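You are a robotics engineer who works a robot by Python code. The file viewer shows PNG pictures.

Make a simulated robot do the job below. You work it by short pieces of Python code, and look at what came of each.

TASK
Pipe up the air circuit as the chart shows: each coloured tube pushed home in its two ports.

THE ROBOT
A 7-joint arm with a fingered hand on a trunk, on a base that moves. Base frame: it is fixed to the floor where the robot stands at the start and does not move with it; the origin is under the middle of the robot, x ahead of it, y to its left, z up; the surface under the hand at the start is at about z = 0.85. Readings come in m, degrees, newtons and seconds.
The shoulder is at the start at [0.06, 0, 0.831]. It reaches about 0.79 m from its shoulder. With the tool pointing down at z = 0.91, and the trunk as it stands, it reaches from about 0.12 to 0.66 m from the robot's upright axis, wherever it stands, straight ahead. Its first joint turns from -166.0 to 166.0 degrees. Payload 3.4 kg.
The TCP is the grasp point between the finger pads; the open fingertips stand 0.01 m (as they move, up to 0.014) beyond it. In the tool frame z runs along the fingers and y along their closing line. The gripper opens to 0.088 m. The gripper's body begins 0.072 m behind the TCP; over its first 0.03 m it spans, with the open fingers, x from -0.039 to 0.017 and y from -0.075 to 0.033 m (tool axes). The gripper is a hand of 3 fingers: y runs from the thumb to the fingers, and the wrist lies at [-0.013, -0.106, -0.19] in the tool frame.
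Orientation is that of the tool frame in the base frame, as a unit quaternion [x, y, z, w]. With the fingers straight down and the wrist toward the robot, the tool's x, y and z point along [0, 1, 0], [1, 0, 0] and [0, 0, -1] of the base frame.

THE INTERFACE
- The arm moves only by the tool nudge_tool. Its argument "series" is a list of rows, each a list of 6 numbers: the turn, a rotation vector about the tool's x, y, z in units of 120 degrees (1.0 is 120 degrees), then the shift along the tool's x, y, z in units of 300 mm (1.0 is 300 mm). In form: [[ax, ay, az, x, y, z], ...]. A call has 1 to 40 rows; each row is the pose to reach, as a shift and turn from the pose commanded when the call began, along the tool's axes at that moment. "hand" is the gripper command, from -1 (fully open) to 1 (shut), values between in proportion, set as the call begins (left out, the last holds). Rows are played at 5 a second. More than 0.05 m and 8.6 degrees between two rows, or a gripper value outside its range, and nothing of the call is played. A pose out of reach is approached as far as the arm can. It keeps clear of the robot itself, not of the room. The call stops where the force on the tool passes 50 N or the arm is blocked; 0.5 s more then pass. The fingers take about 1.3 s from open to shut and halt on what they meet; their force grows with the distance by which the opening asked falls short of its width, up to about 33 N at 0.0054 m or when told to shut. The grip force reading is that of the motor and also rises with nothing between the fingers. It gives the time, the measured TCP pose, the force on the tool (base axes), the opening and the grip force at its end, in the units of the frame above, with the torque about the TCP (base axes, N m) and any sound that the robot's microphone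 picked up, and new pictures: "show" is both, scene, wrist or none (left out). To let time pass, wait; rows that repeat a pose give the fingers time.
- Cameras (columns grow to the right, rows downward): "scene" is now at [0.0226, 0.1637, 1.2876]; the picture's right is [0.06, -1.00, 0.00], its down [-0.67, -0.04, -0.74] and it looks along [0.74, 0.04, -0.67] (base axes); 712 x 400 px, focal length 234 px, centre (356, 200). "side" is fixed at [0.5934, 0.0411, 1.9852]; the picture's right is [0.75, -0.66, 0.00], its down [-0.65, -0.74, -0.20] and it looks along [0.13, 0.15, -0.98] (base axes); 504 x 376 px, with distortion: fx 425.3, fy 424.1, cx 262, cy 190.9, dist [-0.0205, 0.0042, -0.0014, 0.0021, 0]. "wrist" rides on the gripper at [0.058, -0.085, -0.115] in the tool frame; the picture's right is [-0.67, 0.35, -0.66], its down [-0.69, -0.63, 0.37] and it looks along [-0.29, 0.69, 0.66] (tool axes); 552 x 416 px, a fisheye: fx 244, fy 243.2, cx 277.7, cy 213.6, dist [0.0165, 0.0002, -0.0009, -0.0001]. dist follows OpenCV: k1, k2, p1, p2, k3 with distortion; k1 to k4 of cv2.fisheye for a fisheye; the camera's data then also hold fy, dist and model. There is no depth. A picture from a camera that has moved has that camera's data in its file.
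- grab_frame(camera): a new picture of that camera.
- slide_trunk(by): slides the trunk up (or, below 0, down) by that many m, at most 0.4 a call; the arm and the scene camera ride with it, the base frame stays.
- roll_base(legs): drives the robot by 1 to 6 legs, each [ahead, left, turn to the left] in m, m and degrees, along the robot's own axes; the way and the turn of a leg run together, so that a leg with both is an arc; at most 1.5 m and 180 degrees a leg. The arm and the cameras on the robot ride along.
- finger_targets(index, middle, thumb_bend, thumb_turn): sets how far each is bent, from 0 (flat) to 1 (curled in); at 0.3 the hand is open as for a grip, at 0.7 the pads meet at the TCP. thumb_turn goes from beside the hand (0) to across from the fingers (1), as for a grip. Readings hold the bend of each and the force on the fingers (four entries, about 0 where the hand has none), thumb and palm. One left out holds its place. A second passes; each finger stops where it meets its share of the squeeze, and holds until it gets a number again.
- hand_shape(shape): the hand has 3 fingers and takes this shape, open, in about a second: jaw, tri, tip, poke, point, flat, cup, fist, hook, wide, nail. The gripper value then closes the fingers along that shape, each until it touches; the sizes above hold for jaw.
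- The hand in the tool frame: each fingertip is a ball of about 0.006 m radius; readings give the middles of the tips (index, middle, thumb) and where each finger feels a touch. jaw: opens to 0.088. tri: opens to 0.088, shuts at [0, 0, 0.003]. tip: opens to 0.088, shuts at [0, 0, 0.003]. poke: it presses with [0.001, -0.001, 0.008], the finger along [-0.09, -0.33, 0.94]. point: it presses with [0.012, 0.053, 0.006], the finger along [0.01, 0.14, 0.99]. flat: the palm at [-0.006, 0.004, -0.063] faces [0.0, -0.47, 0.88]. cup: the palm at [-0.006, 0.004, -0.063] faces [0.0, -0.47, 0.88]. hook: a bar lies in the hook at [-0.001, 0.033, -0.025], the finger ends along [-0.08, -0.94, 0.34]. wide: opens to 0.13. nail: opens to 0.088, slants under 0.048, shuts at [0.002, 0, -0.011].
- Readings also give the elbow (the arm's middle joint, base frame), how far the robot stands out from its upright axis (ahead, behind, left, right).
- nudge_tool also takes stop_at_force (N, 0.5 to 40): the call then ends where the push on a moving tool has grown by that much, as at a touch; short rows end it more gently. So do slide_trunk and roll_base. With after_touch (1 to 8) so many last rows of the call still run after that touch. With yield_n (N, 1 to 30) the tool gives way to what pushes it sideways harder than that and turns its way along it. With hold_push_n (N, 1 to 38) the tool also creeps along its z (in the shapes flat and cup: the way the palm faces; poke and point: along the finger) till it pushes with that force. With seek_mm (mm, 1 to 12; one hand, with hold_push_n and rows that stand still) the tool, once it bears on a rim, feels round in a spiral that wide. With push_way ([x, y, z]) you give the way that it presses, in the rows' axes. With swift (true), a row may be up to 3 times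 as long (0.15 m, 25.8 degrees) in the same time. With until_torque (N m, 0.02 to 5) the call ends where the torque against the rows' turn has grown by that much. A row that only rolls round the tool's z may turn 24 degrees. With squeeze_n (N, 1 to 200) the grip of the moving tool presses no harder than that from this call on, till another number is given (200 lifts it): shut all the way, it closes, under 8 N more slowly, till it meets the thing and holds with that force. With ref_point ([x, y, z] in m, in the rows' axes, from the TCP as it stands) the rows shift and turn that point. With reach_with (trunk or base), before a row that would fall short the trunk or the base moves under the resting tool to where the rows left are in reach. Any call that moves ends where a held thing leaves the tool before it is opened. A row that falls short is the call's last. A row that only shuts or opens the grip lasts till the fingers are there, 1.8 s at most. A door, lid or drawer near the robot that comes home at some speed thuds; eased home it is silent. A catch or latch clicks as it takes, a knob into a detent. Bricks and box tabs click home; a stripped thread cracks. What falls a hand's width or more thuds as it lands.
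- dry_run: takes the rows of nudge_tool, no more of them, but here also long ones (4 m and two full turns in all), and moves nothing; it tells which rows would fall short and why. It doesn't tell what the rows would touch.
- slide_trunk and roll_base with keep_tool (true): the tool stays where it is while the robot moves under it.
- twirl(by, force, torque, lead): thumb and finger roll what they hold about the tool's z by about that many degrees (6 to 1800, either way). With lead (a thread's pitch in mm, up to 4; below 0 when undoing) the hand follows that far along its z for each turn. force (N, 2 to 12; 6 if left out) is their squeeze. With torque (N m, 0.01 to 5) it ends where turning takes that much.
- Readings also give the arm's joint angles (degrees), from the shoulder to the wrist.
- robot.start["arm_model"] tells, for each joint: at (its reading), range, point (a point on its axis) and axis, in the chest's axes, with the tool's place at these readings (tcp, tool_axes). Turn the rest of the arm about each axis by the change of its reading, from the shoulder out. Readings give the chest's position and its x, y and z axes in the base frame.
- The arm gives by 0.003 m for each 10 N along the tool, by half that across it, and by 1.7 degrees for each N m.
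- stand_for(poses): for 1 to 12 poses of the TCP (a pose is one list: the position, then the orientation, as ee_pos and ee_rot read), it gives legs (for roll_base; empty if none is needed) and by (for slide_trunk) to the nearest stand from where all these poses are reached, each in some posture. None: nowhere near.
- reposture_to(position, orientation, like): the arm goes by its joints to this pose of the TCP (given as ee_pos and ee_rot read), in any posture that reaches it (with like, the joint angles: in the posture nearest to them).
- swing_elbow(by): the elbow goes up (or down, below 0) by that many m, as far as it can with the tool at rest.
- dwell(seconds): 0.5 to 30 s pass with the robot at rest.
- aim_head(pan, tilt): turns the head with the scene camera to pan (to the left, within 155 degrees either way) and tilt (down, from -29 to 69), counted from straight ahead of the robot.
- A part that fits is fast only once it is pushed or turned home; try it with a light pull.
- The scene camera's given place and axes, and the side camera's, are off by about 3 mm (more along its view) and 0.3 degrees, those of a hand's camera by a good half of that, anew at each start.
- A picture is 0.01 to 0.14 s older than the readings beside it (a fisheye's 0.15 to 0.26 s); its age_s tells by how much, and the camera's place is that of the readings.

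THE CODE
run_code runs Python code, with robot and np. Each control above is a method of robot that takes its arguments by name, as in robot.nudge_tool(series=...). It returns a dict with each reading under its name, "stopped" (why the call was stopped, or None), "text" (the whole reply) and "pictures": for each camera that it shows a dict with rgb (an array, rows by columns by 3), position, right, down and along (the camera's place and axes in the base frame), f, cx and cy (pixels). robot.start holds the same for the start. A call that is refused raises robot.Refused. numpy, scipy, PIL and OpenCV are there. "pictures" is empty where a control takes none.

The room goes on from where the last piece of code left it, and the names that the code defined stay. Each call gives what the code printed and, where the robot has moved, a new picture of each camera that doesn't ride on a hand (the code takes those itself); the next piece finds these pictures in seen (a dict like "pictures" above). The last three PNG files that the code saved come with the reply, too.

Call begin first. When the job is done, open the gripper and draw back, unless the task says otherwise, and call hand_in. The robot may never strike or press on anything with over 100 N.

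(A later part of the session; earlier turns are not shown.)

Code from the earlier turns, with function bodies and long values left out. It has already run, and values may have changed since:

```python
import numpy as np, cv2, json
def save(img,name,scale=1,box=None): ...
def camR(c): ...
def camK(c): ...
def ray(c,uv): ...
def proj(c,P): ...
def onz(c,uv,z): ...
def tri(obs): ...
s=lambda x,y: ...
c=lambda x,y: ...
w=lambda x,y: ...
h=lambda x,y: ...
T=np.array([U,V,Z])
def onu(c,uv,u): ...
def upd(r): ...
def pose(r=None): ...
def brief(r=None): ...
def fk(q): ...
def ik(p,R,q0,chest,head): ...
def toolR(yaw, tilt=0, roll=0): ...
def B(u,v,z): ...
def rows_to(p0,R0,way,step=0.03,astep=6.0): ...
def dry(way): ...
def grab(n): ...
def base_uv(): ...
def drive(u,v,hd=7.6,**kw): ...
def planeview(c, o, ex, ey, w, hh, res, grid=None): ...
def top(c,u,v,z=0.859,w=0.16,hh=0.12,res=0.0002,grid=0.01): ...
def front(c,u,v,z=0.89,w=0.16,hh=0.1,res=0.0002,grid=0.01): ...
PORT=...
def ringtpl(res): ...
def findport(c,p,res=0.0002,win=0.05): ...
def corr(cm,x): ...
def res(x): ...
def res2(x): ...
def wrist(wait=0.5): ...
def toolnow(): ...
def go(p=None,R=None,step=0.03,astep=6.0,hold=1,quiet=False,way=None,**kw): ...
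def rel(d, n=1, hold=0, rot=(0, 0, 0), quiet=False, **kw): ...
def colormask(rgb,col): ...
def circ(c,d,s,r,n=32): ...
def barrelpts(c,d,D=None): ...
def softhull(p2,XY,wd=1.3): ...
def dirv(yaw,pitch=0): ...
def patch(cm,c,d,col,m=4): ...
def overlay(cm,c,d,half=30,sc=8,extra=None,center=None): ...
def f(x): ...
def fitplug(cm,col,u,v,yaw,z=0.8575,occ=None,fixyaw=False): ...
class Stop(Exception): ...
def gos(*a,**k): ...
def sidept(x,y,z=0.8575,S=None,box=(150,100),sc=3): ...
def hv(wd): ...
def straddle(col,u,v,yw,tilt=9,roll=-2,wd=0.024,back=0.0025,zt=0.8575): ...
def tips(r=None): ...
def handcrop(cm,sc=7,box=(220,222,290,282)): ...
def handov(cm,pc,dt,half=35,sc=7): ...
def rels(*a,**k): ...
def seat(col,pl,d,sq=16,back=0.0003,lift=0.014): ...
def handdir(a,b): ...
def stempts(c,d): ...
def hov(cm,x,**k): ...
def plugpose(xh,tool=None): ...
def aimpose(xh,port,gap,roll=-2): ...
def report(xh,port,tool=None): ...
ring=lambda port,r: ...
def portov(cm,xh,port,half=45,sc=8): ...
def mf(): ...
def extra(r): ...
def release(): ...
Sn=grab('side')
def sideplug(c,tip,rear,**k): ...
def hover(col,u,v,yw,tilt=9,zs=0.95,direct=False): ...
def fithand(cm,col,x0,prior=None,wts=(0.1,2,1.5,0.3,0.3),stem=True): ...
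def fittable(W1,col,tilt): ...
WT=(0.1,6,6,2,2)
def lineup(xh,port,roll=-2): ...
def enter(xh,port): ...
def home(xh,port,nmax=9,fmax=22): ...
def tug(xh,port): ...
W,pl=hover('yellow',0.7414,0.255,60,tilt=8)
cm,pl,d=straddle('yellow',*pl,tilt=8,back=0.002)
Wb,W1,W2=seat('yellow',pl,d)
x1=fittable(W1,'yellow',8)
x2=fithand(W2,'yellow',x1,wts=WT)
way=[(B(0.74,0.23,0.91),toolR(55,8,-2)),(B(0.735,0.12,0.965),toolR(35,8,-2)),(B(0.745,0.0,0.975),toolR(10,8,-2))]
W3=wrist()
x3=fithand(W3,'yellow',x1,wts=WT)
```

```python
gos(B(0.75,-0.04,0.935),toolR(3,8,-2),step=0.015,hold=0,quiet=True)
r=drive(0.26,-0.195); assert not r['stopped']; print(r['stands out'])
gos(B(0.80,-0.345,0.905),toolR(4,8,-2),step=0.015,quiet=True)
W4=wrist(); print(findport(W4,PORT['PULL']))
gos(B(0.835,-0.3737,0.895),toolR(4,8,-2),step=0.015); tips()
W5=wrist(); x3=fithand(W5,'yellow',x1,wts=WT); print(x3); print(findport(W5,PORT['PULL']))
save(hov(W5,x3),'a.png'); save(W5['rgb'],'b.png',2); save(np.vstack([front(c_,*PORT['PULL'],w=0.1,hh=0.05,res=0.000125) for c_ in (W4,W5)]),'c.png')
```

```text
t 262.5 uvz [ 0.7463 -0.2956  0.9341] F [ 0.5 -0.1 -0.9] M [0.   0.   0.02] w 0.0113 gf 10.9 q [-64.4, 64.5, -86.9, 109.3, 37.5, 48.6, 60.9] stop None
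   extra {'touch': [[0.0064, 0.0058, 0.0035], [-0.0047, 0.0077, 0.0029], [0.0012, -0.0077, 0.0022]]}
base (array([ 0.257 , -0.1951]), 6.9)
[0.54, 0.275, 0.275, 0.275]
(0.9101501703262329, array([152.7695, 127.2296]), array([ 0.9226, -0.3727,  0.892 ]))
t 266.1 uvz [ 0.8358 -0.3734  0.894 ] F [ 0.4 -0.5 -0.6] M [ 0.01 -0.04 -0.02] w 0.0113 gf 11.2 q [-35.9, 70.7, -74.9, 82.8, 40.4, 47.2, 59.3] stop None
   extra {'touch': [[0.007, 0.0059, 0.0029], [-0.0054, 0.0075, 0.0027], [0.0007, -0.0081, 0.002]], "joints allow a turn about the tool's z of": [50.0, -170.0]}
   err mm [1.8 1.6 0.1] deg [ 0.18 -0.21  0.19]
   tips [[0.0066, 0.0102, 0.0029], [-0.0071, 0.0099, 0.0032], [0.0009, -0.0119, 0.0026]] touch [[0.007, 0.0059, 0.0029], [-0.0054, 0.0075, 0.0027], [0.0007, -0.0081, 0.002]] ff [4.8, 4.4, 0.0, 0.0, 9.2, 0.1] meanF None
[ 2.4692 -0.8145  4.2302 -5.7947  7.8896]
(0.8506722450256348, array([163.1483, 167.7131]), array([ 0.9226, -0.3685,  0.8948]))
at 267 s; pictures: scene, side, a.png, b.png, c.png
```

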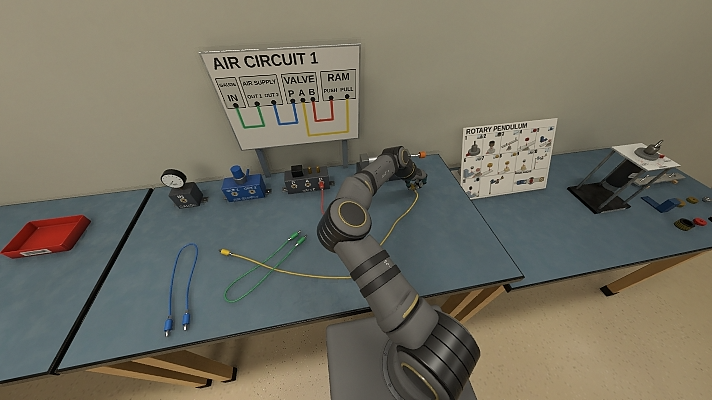

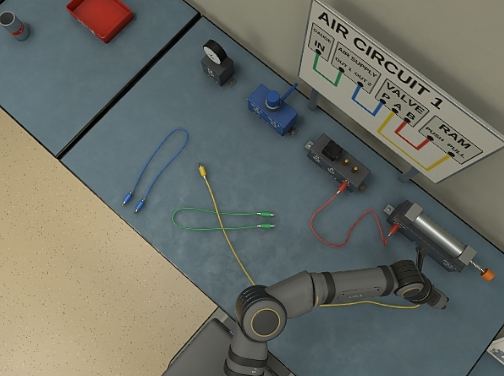

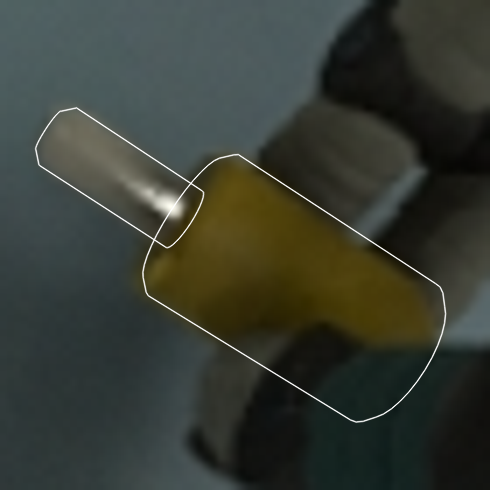

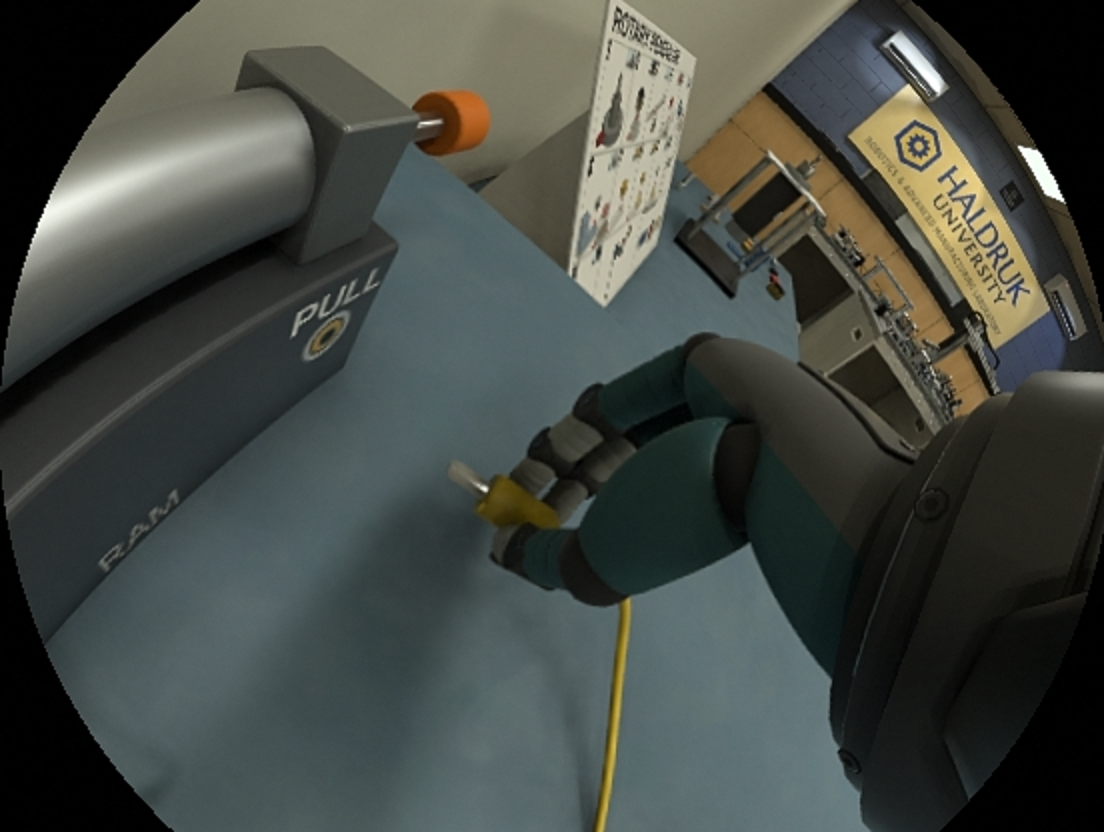

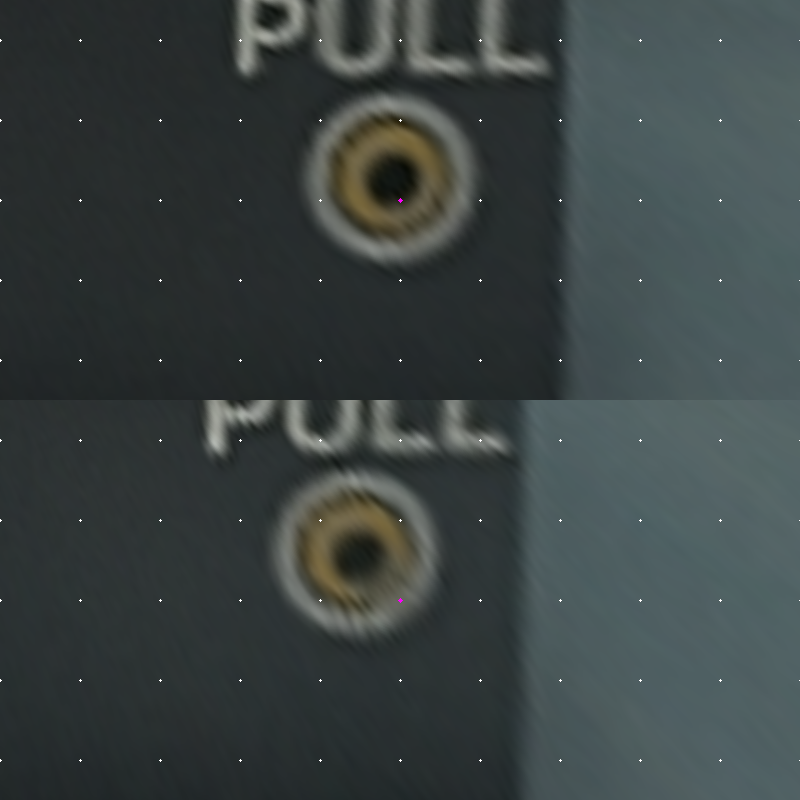

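```python
ps=[T@onz(c_,findport(c_,PORT['PULL'])[1],0.8895) for c_ in (W4,W5)]; print(ps)
PORT['PULL']=[0.9243,float(np.mean([ps[0][1],ps[1][1],-0.3737])),0.8895]; print(PORT['PULL'])
xh=x3; port=PORT['PULL']
p,R=aimpose(xh,port,-0.018); print(dry([(p,R)]))
lineup(xh,port); e=enter(xh,port)
save(portov(wrist(0),xh,port),'a.png'); brief()
```

```text
[array([ 0.9243, -0.375 ,  0.8895]), array([ 0.9249, -0.3725,  0.8895])]
[0.9243, -0.37374148087546005, 0.8895]
every row is in reach
fingertips at the last pose, as now bent (base frame): [[0.961, -0.259, 0.893], [0.948, -0.26, 0.891], [0.955, -0.237, 0.892]]
   tip-port mm [-21.44  -0.37  -0.05] yaw,pitch [ 0.  -0.3]
   tip-port mm [-16.49  -1.15  -0.12] yaw,pitch [ 0.1 -0.1]
   tip-port mm [-12.31  -1.48  -0.81] yaw,pitch [ 0.1 -0.2]
   tip-port mm [-4.79  0.77 -0.21] yaw,pitch [ 0.1 -0.2]
stopped in row 9: the force on the tool changed by as much as was asked; the commanded pose now lies on the row's line, as far along as the tool got None
   tip-port mm [ 5.68  0.51 -0.37] yaw,pitch [ 0.1 -0.1]
F [-0.3 -0.1 -0.2]
   tips [[0.0087, 0.0104, 0.003], [-0.0071, 0.0099, 0.0032], [0.0006, -0.0116, 0.0013]] touch [[0.0077, 0.0054, 0.0028], [-0.0051, 0.0071, 0.0044], [0.001, -0.009, 0.0033]] ff [5.4, 4.3, 0.1, 0.0, 9.3, 0.1] meanF [-0.33, -0.12, -0.23]
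t 273.4 uvz [ 0.8999 -0.3749  0.8926] F [-1.  -0.2  0.1] M [ 0.01  0.02 -0.03] w 0.009 gf 11.2 q [-17.1, 81.2, -76.1, 43.5, 37.4, 69.1, 80.6] stop None
   extra {'mean force': [-0.33, -0.12, -0.23], 'touch': [[0.0077, 0.0054, 0.0028], [-0.0051, 0.0071, 0.0044], [0.001, -0.009, 0.0033]]}
at 273 s; pictures: scene, side, a.png
```

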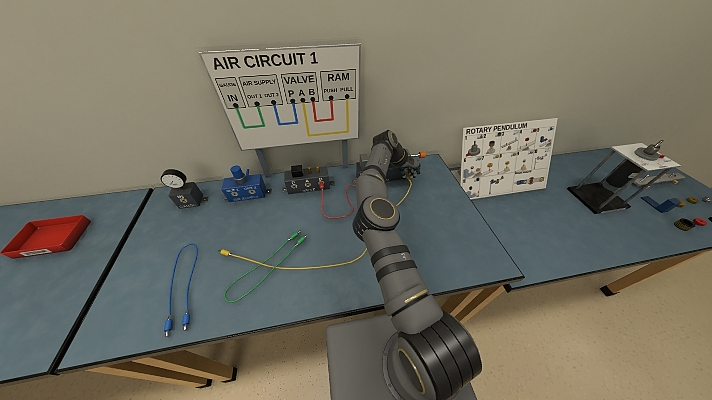

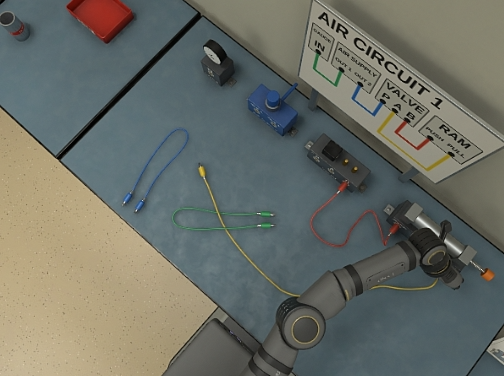

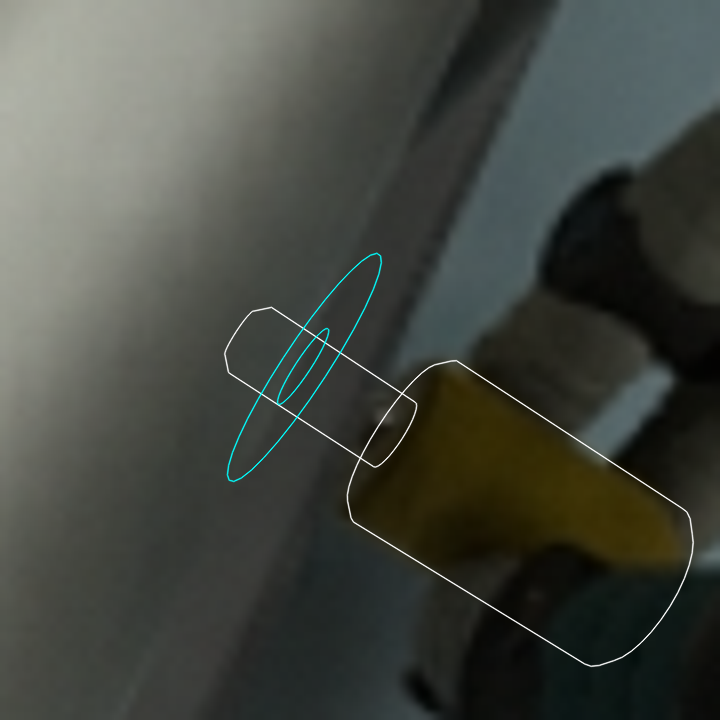

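```python
hd=home(xh,port); print(hd)
a=portov(wrist(0),xh,port,half=40,sc=6)
if hd: print(tug(xh,port))
save(np.hstack([a,portov(wrist(0),xh,port,half=40,sc=6)]),'a.png')
```

```text
[-2. -0. -0.] 12.2 {}   tip-port mm [ 5.76 -0.57 -0.36] yaw,pitch [ 0.  -0.1]
[-4.7 -0.3 -0.5] 15.9 {}   tip-port mm [ 7.71 -0.89 -0.71] yaw,pitch [-0.1 -0.3]
[-6.7 -1.  -0.7] 16.4 {}   tip-port mm [ 7.87 -1.45 -0.17] yaw,pitch [-0.1 -0.3]
[-9.5 -0.2 -0.5] 16.1 {}   tip-port mm [ 9.79 -0.66  1.27] yaw,pitch [-0.2 -0.3]
[-11.9   0.   -0.7] 15.9 {}   tip-port mm [10.71 -1.35  0.52] yaw,pitch [-0.2 -0.4]
[-11.8   0.6  -0.1] 15.9 {'heard': 'snap'}   tip-port mm [13.84 -0.99  0.78] yaw,pitch [-0.1 -0.4]
   tips [[0.0066, 0.0086, 0.0035], [-0.0071, 0.0113, 0.0032], [0.0002, -0.0117, 0.0016]] touch [[0.0072, 0.0051, 0.0036], [-0.0051, 0.0068, 0.0032], [-0.0001, -0.0081, 0.003]] ff [7.9, 8.2, 0.0, 0.0, 15.0, 0.0] meanF [-11.81, -0.98, -0.13]
snap
[-9.9 -0.  -0.5] {}   tip-port mm [14.39 -1.19 -0.02] yaw,pitch [-0.1 -0.3]
[-5.1 -0.2  0.3] {}   tip-port mm [13.81 -1.12  0.45] yaw,pitch [ 0.1 -0.1]
[1.3 0.5 0.1] {}   tip-port mm [12.31 -0.71 -0.5 ] yaw,pitch [ 0.2 -0.1]
[3.4 0.6 0.2] {}   tip-port mm [11.89  1.02 -0.18] yaw,pitch [ 0.2 -0.2]
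relaxed [0.7 1.3 0.6]
True
at 284 s; pictures: scene, side, a.png
```

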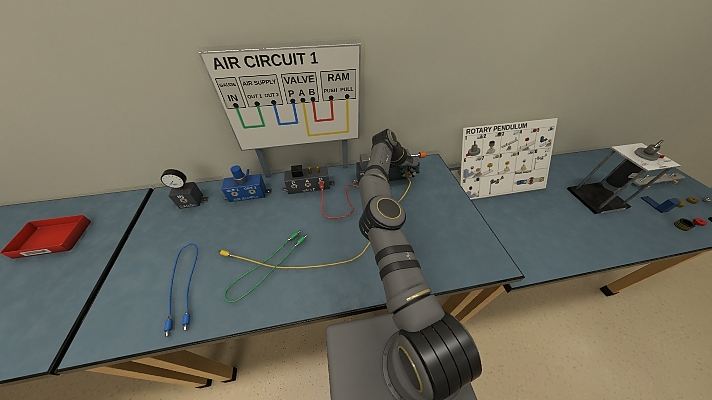

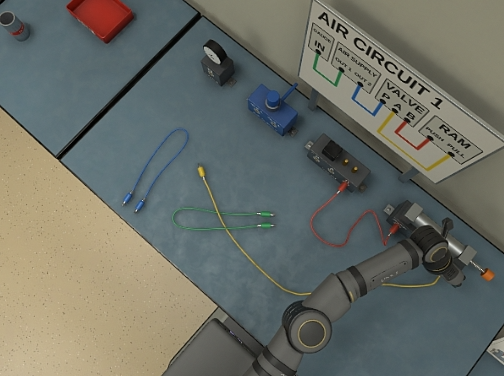

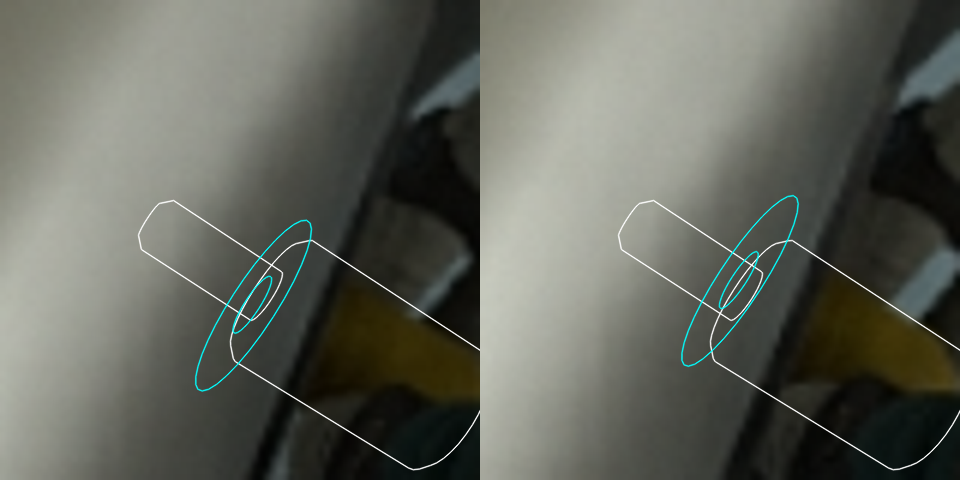

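```python
release()
gos(B(0.83,-0.37,0.96),toolR(10,20,-2))
W=wrist(); save(top(W,0.90,-0.3737,0.8892,w=0.08,hh=0.08,res=0.000125),'a.png')
gos(B(0.76,-0.33,0.98),toolR(0,8,-2),quiet=True)
r=drive(0.25,0.20); assert not r['stopped']
print(dry([(B(0.703,0.035,0.95),toolR(-48,5,-2)),(B(0.703,0.035,0.86),toolR(-48,5,-2))]))
save(grab('side')['rgb'],'c.png',3,(100,100,400,330))
```

```text
[-0.4  0.2  0.2] {}
None {}
t 290.0 uvz [ 0.8301 -0.3685  0.9617] F [-0.5 -0.2  0.8] M [-0.01  0.02 -0.02] w 0.0296 gf 0.0 q [-43.5, 54.9, -77.0, 97.5, 42.2, 33.0, 49.1] stop None
   extra {"joints allow a turn about the tool's z of": [90.0, -30.0]}
   err mm [-0.3  1.3  1.8] deg [ 0.   -0.12  0.01]
t 294.7 uvz [0.7519 0.0755 0.9788] F [ 0.1  0.4 -0.6] M [-0.01 -0.04 -0.01] w 0.0296 gf 0.1 q [-57.0, 59.9, -88.7, 101.2, 31.8, 53.5, 60.9] stop None
base (array([0.256 , 0.2097]), 6.6)
every row is in reach
fingertips at the last pose, as now bent (base frame): [[0.685, 0.105, 0.857], [0.674, 0.115, 0.856], [0.707, 0.143, 0.855]]
at 295 s; pictures: scene, side, a.png, c.png
```

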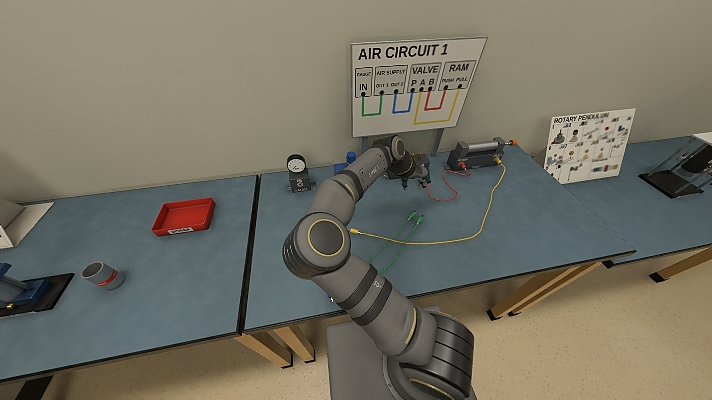

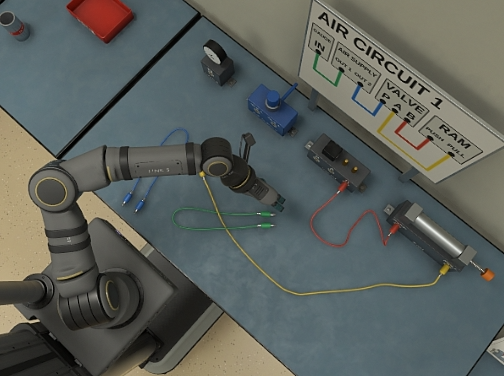

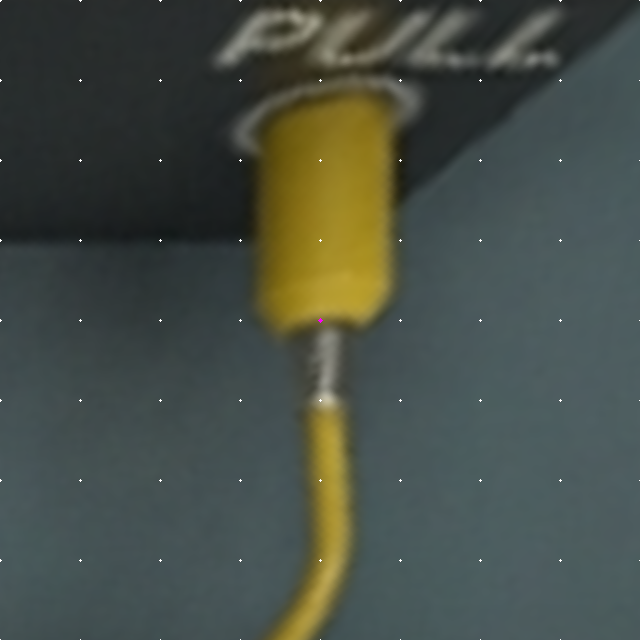

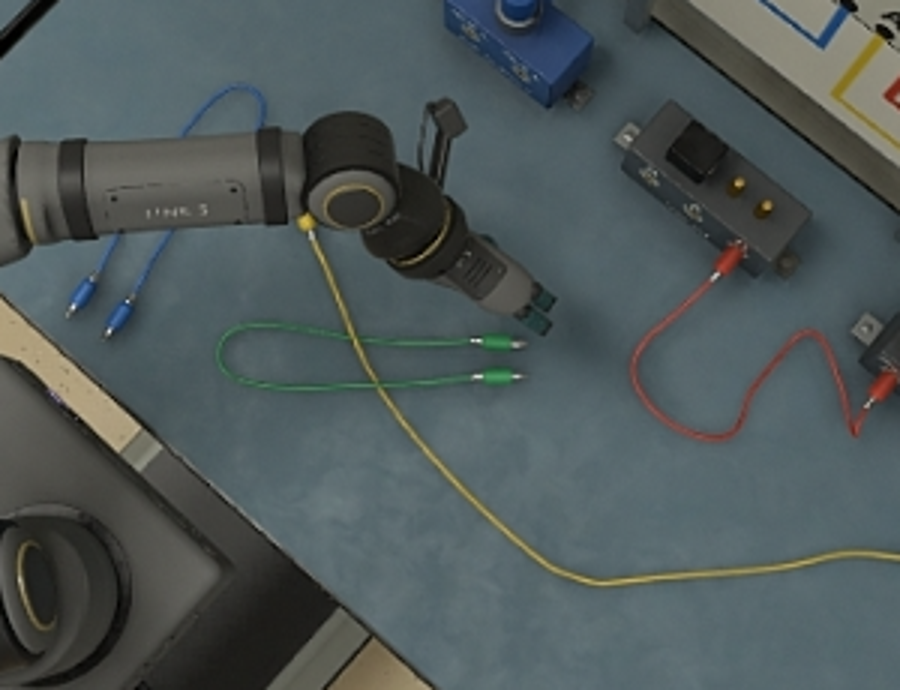

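```python
W,pl=hover('green',0.702,0.036,-48,tilt=5)
cm,pl,d=straddle('green',*pl,tilt=5,back=0.0015)
save(np.hstack([overlay(W,B(pl[0],pl[1],0.8575),dirv(pl[2]),half=50,sc=5),overlay(cm,B(pl[0],pl[1],0.8575),dirv(pl[2]),half=50,sc=5)]),'a.png'); save(W['rgb'],'b.png',2)
```

```text
t 298.2 uvz [0.7045 0.0519 0.9005] F [-0.2 -0.6  0.2] M [-0.01  0.02 -0.02] w 0.0296 gf 0.1 q [-41.3, 76.0, -83.1, 87.5, 36.0, 82.8, 98.8] stop None
   extra {"joints allow a turn about the tool's z of": [80.0, -110.0]}
   err mm [ 1.7 -1.9 -0.1] deg [-0.02 -0.09  0.14]
hover fit (np.float64(0.704427901611922), np.float64(0.04412431519831159), np.float64(-48.0098300665539))
plug 0.705 0.0448 -51.2 shift [-0.6087  1.0114  0.    ] z 0.8693341345231355
at 302 s; pictures: scene, side, a.png, b.png
```

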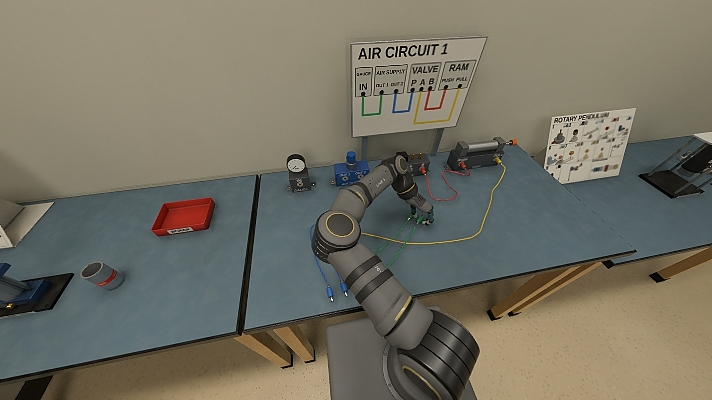

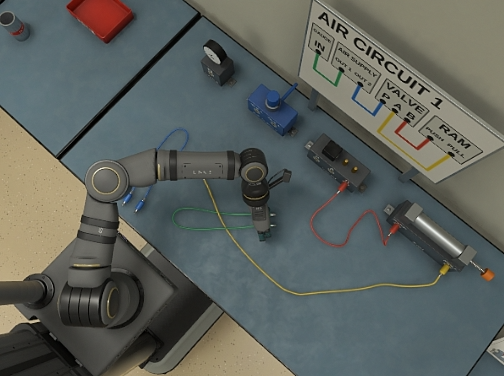

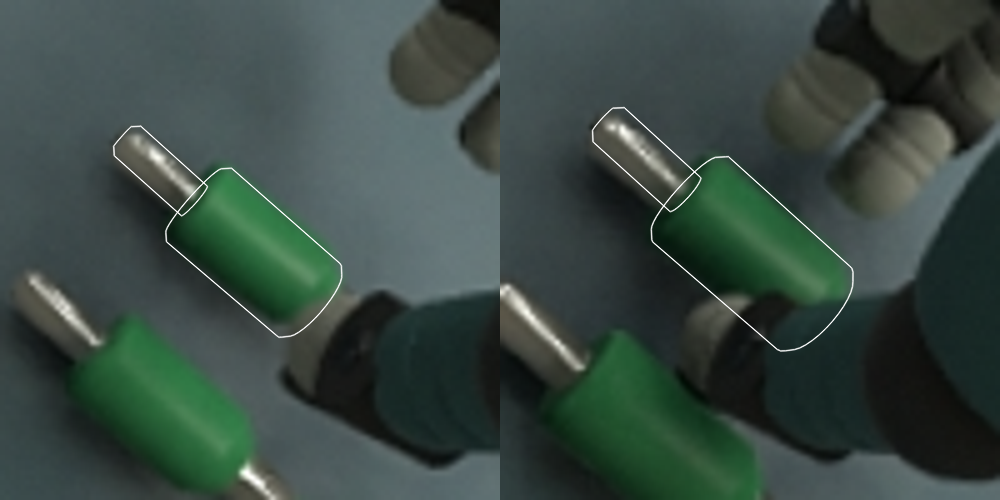

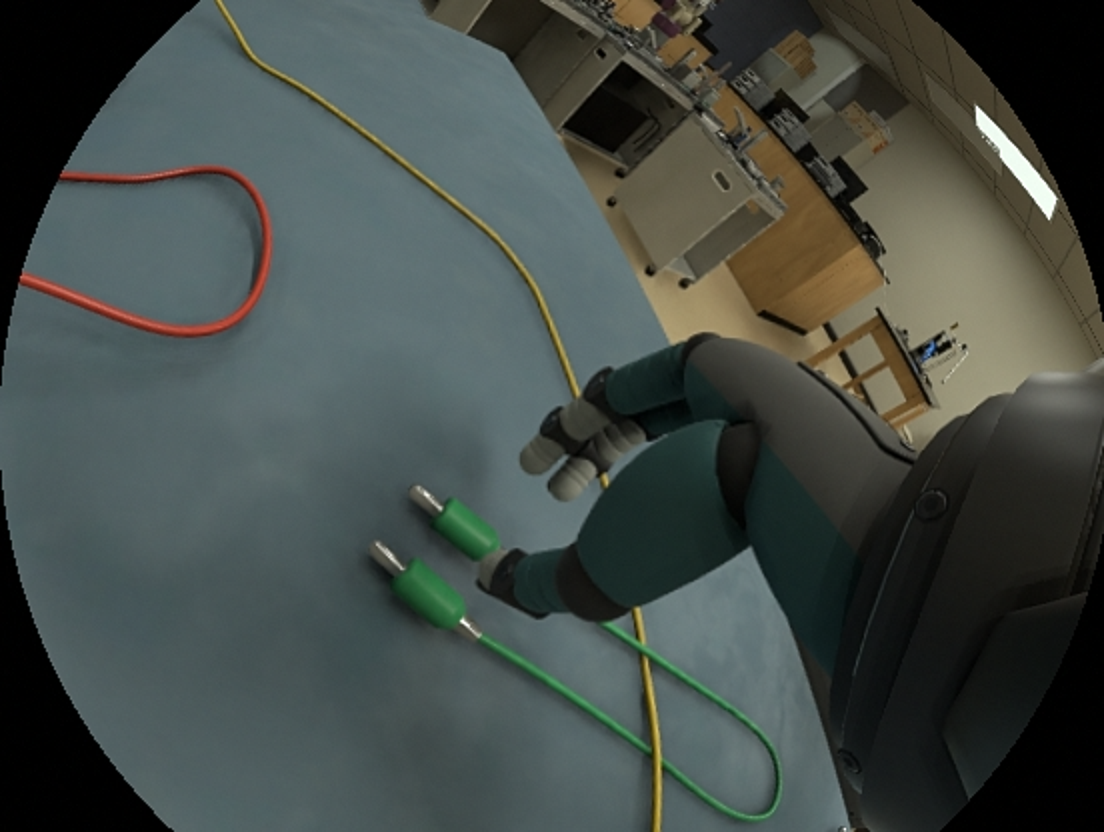

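```python
g1=fitplug(W,'green',0.728,0.065,-48); print(g1)
dd=B(g1[0],g1[1],0)-B(0.7044,0.0441,0); print('lateral',dd@dirv(-48+90),'along',dd@dirv(-48))
rels([0,0,0],hold=4,hand=hv(0.019),quiet=True); tips()
d2=d+T@(dirv(-48-90)*0.0005)
Wb,W1,W2=seat('green',(pl[0],pl[1],-48),d2)
x1=fittable(W1,'green',5); x2=fithand(W2,'green',x1,wts=WT); print(x1,x2)
save(np.hstack([hov(c_,x_,sc=5,half=50) for c_,x_ in zip((Wb,W1,W2),(x1,x1,x2))]),'a.png')
```

```text
(np.float64(0.7271804890114488), np.float64(0.06466137122891524), np.float64(-53.16654853046164))
lateral 0.030687445328676483 along -3.6954208106081865e-05
   tips [[0.0063, 0.0159, 0.003], [-0.0064, 0.015, 0.0022], [-0.0001, -0.0164, 0.0037]] touch None ff [0.0, 0.0, 0.0, 0.0, 0.0, 0.0] meanF [-0.13, 0.12, 0.02]
fz 1.26
   tips [[0.0063, 0.0159, 0.003], [-0.0064, 0.015, 0.0022], [0.0009, -0.0159, 0.0014]] touch None ff [0.0, 0.1, 0.1, 0.0, 0.0, 0.0] meanF [-0.29, 0.54, 0.77]
z 0.8603999856318011 in tool [ 0.0021 -0.0007  0.0031] yaw -49.2948920687499
t 309.9 uvz [0.701  0.0465 0.8611] F [ 0.2 -0.3  0.2] M [-0.03  0.01  0.03] w 0.01 gf 11.5 q [-39.8, 78.8, -79.1, 88.0, 38.2, 79.1, 100.3] stop None
   extra {'mean force': [0.1, 0.06, 0.75], 'touch': [[0.0075, 0.0068, 0.0035], [-0.0069, 0.007, 0.0042], [-0.0002, -0.0085, 0.0028]], "joints allow a turn about the tool's z of": [90.0, -110.0]}
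   tips [[0.0075, 0.0093, 0.0033], [-0.007, 0.0097, 0.0031], [0.0, -0.0118, 0.0024]] touch [[0.0075, 0.0068, 0.0035], [-0.0069, 0.007, 0.0042], [-0.0002, -0.0085, 0.0028]] ff [4.9, 6.8, 0.0, 0.1, 10.8, 0.1] meanF [0.1, 0.06, 0.75]
   tips [[0.0075, 0.0093, 0.0033], [-0.007, 0.0097, 0.0031], [0.0, -0.0118, 0.0024]] touch [[0.0064, 0.0067, 0.0028], [-0.0062, 0.006, 0.0022], [0.0004, -0.0073, 0.0032]] ff [4.6, 6.1, 0.0, 0.0, 10.4, 0.0] meanF [-0.37, -0.04, -0.34]
[ 1.8547 -0.6097  4.2993  0.201   5.0062] [ 1.3245 -0.7743  4.3953 -0.087   5.3937]
at 312 s; pictures: scene, side, a.png
```

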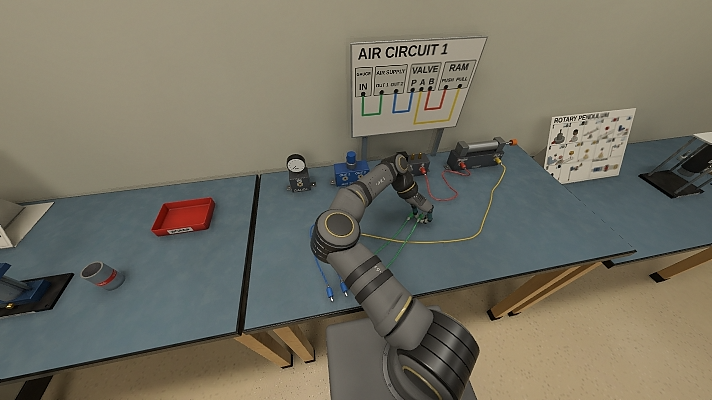

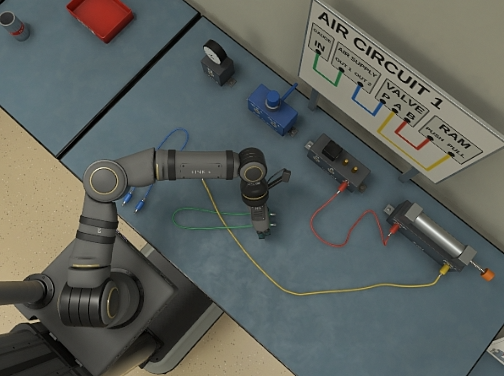

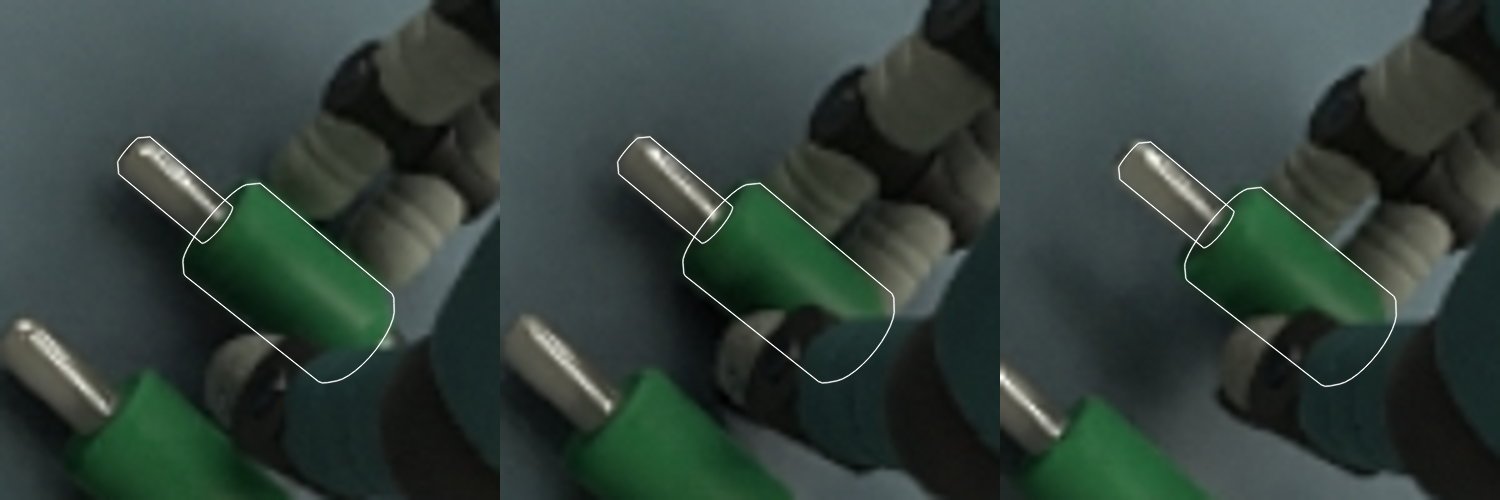

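```python
for n,uv in {'apex':(218,355),'blue tip':(245,85),'blueL':(215,98),'blueL2':(185,133),'blueR':(266,118),'y1':(305,220)}.items(): print(n,sidept(*uv,z=0.852,S=Sn,box=(100,100)))
ap=np.array([0.555,0.232])
def arc(a,r,z): return B(ap[0]+r*np.cos(np.radians(a)),ap[1]+r*np.sin(np.radians(a)),z)
way1=[(arc(-45,0.23,0.92),toolR(-42,5,-2)),(arc(-20,0.21,0.965),toolR(-20,5,-2)),(arc(15,0.205,0.97),toolR(15,5,-2))]
way2=[(arc(45,0.22,0.94),toolR(40,5,-2)),(arc(63,0.245,0.885),toolR(50,5,-2))]
print(T@way2[-1][0]); print(dry(way1+way2))
gos(way=way1,step=0.015,astep=4,hold=0); tips()
W3=wrist(); save(W3['rgb'],'a.png',2)
```

```text
apex [0.5561 0.2499 0.852 ]
blue tip [0.7583 0.4074 0.852 ]
blueL [0.7305 0.4198 0.852 ]
blueL2 [0.6872 0.4172 0.852 ]
blueR [0.7476 0.3702 0.852 ]
y1 [0.6995 0.276  0.852 ]
[0.6662 0.4503 0.885 ]
every row is in reach
fingertips at the last pose, as now bent (base frame): [[0.613, 0.535, 0.883], [0.606, 0.524, 0.882], [0.591, 0.541, 0.883]]
t 317.1 uvz [0.7514 0.2836 0.9706] F [-0.5  0.2 -0.6] M [ 0.01 -0.03  0.  ] w 0.0101 gf 11.5 q [-81.1, 63.3, -87.5, 96.1, 28.4, 64.4, 72.4] stop None
   extra {'touch': [[0.0072, 0.0058, 0.0024], [-0.0051, 0.0068, 0.0032], [0.0, -0.0082, 0.0032]], "joints allow a turn about the tool's z of": [100.0, -80.0]}
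   err mm [-1.4 -0.6  0.3] deg [-0.32 -0.19 -0.16]
   tips [[0.0075, 0.0093, 0.0033], [-0.007, 0.0097, 0.0031], [0.0, -0.0118, 0.0024]] touch [[0.0072, 0.0058, 0.0024], [-0.0051, 0.0068, 0.0032], [0.0, -0.0082, 0.0032]] ff [4.5, 6.1, 0.1, 0.0, 10.3, 0.1] meanF None
at 318 s; pictures: scene, side, a.png
```

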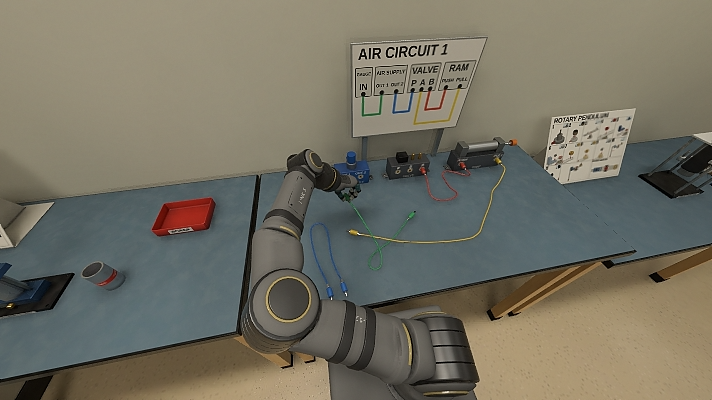

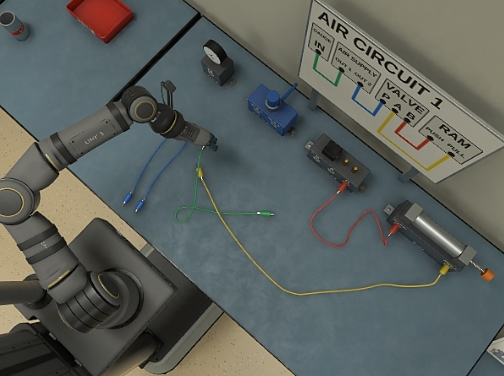

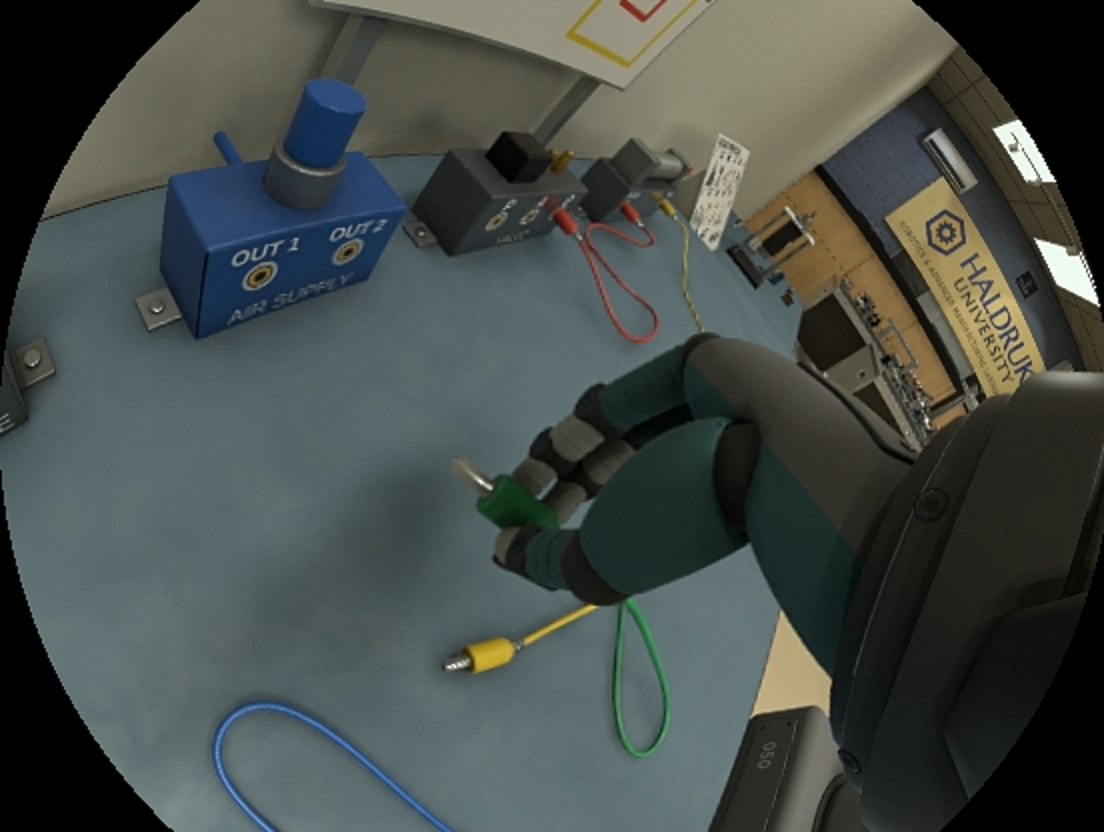

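```python
way2=[(B(0.71,0.39,0.945),toolR(40,5,-2)),(B(0.665,0.465,0.89),toolR(55,5,-2))]
print(dry(way2))
gos(way=way2,step=0.012,astep=4,hold=0); tips()
W3=wrist(); save(W3['rgb'],'a.png',2); save(grab('side')['rgb'],'c.png',4,(90,80,310,260))
save(grab('scene')['rgb'],'b.png',4,(230,170,470,330))
```

```text
every row is in reach
fingertips at the last pose, as now bent (base frame): [[0.61, 0.552, 0.888], [0.603, 0.54, 0.887], [0.587, 0.556, 0.888]]
t 322.0 uvz [0.6637 0.4657 0.8903] F [-0.1  0.2 -0.3] M [ 0.02 -0.    0.  ] w 0.01 gf 10.8 q [-110.7, 61.6, -78.1, 110.1, 32.8, 41.9, 62.9] stop None
   extra {'touch': [[0.0068, 0.0056, 0.0028], [-0.0054, 0.0062, 0.0029], [0.0006, -0.0092, 0.0026]], "joints allow a turn about the tool's z of": [130.0, -60.0]}
   err mm [-1.3  0.4  1.2] deg [0.25 0.12 0.2 ]
   tips [[0.008, 0.0097, 0.0026], [-0.0089, 0.0094, 0.0026], [0.0, -0.0133, 0.0025]] touch [[0.0068, 0.0056, 0.0028], [-0.0054, 0.0062, 0.0029], [0.0006, -0.0092, 0.0026]] ff [4.6, 5.0, 0.0, 0.0, 10.1, 0.0] meanF None
at 322 s; pictures: scene, side, a.png, c.png, b.png
```

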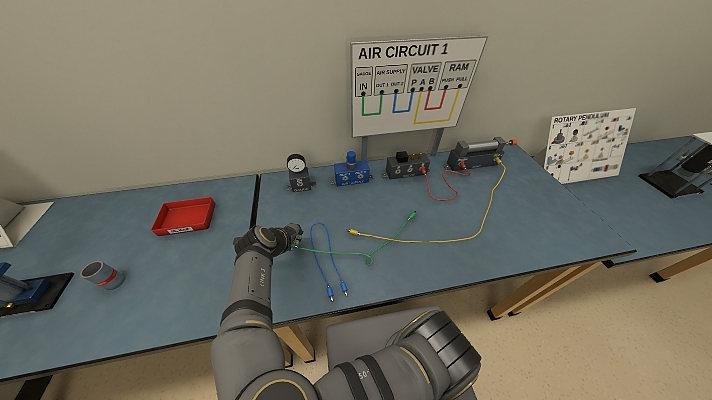

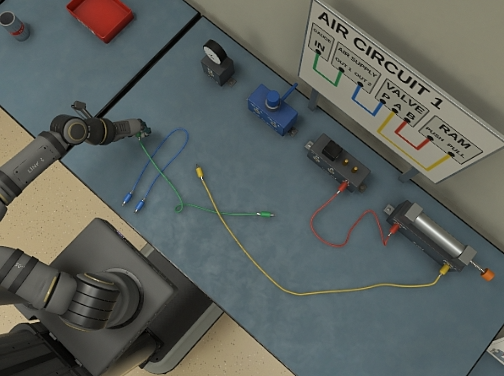

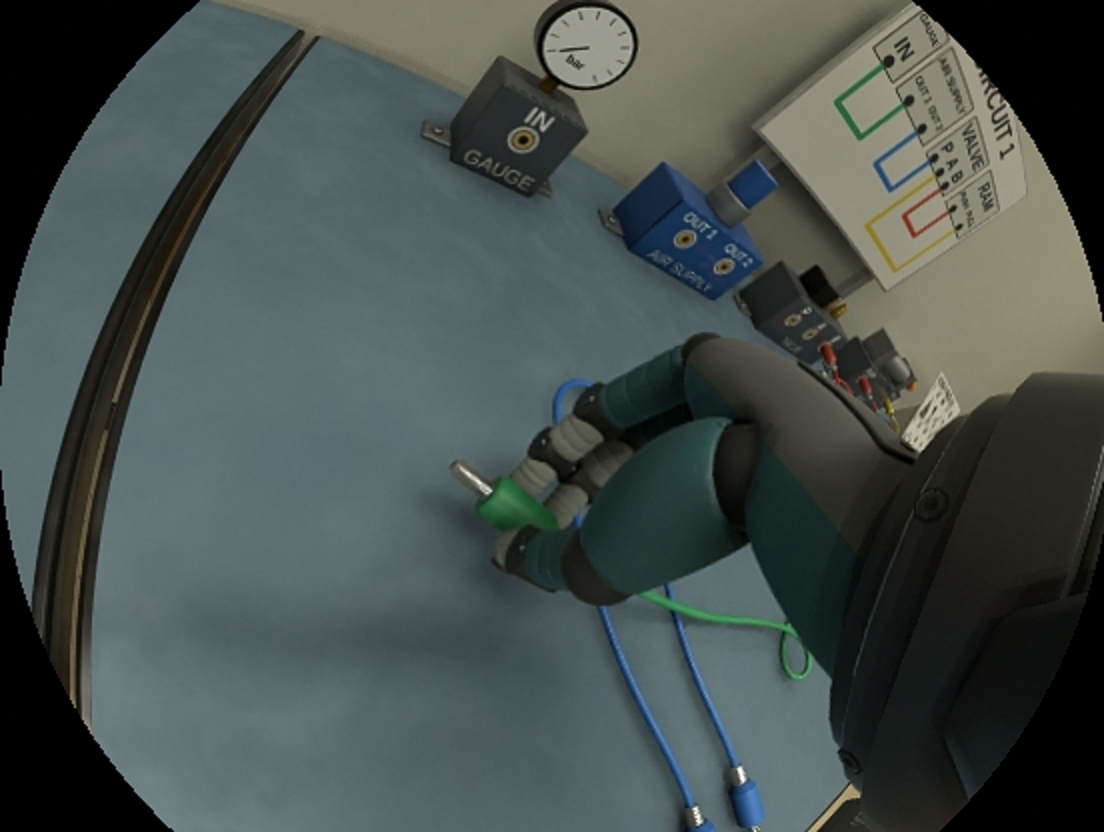

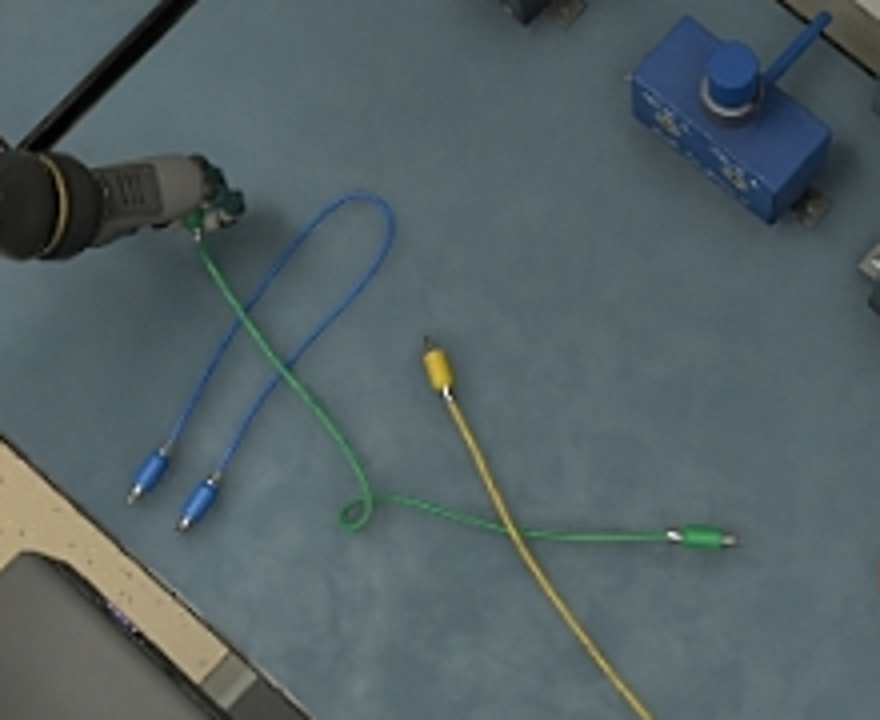

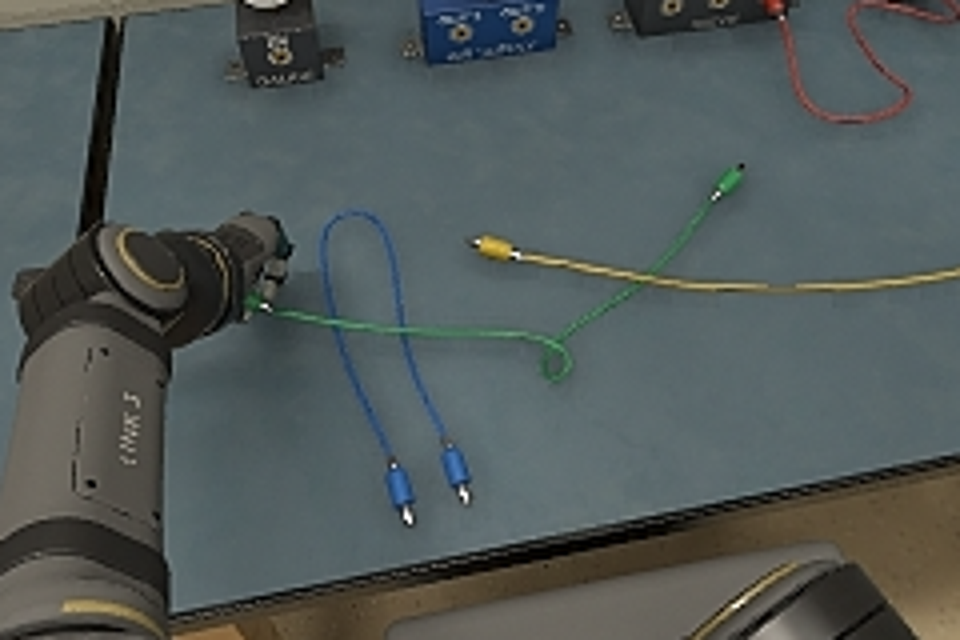

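```python
gos(B(0.66,0.462,0.87),toolR(55,5,-2),step=0.01,quiet=True)
r=rel([0,0,-0.013],n=10,stop_at_force=2.0); 
rels([0,0,0],hold=5,hand=hv(0.03),quiet=True)
rels([0,0,0.06],n=4,hold=1,quiet=True)
upd(robot.dwell(seconds=2))
gos(B(0.69,0.28,0.95),toolR(62,8,-2),quiet=True)
W=wrist(); save(W['rgb'],'a.png',2); Sn=grab('side'); save(Sn['rgb'],'c.png',4,(90,80,310,260))
```

```text
t 326.2 uvz [0.6619 0.462  0.8606] F [-0.8  0.   0.8] M [ 0.02  0.01 -0.01] w 0.0093 gf 13.3 q [-109.6, 63.4, -74.0, 111.7, 34.8, 37.9, 63.9] stop stopped in row 10: the force on the tool changed by as much as was asked; the commanded pose now lies on the row's line, as far along as the tool got
   extra {'touch': [[0.0058, 0.0052, 0.0034], [-0.0064, 0.0056, 0.003], [-0.0001, -0.0097, 0.0032]], "joints allow a turn about the tool's z of": [130.0, -80.0], 'stopped in row 10': "the force on the tool changed by as much as was asked; the commanded pose now lies on the row's line, as far along as the tool got"}
at 334 s; pictures: scene, side, a.png, c.png
```

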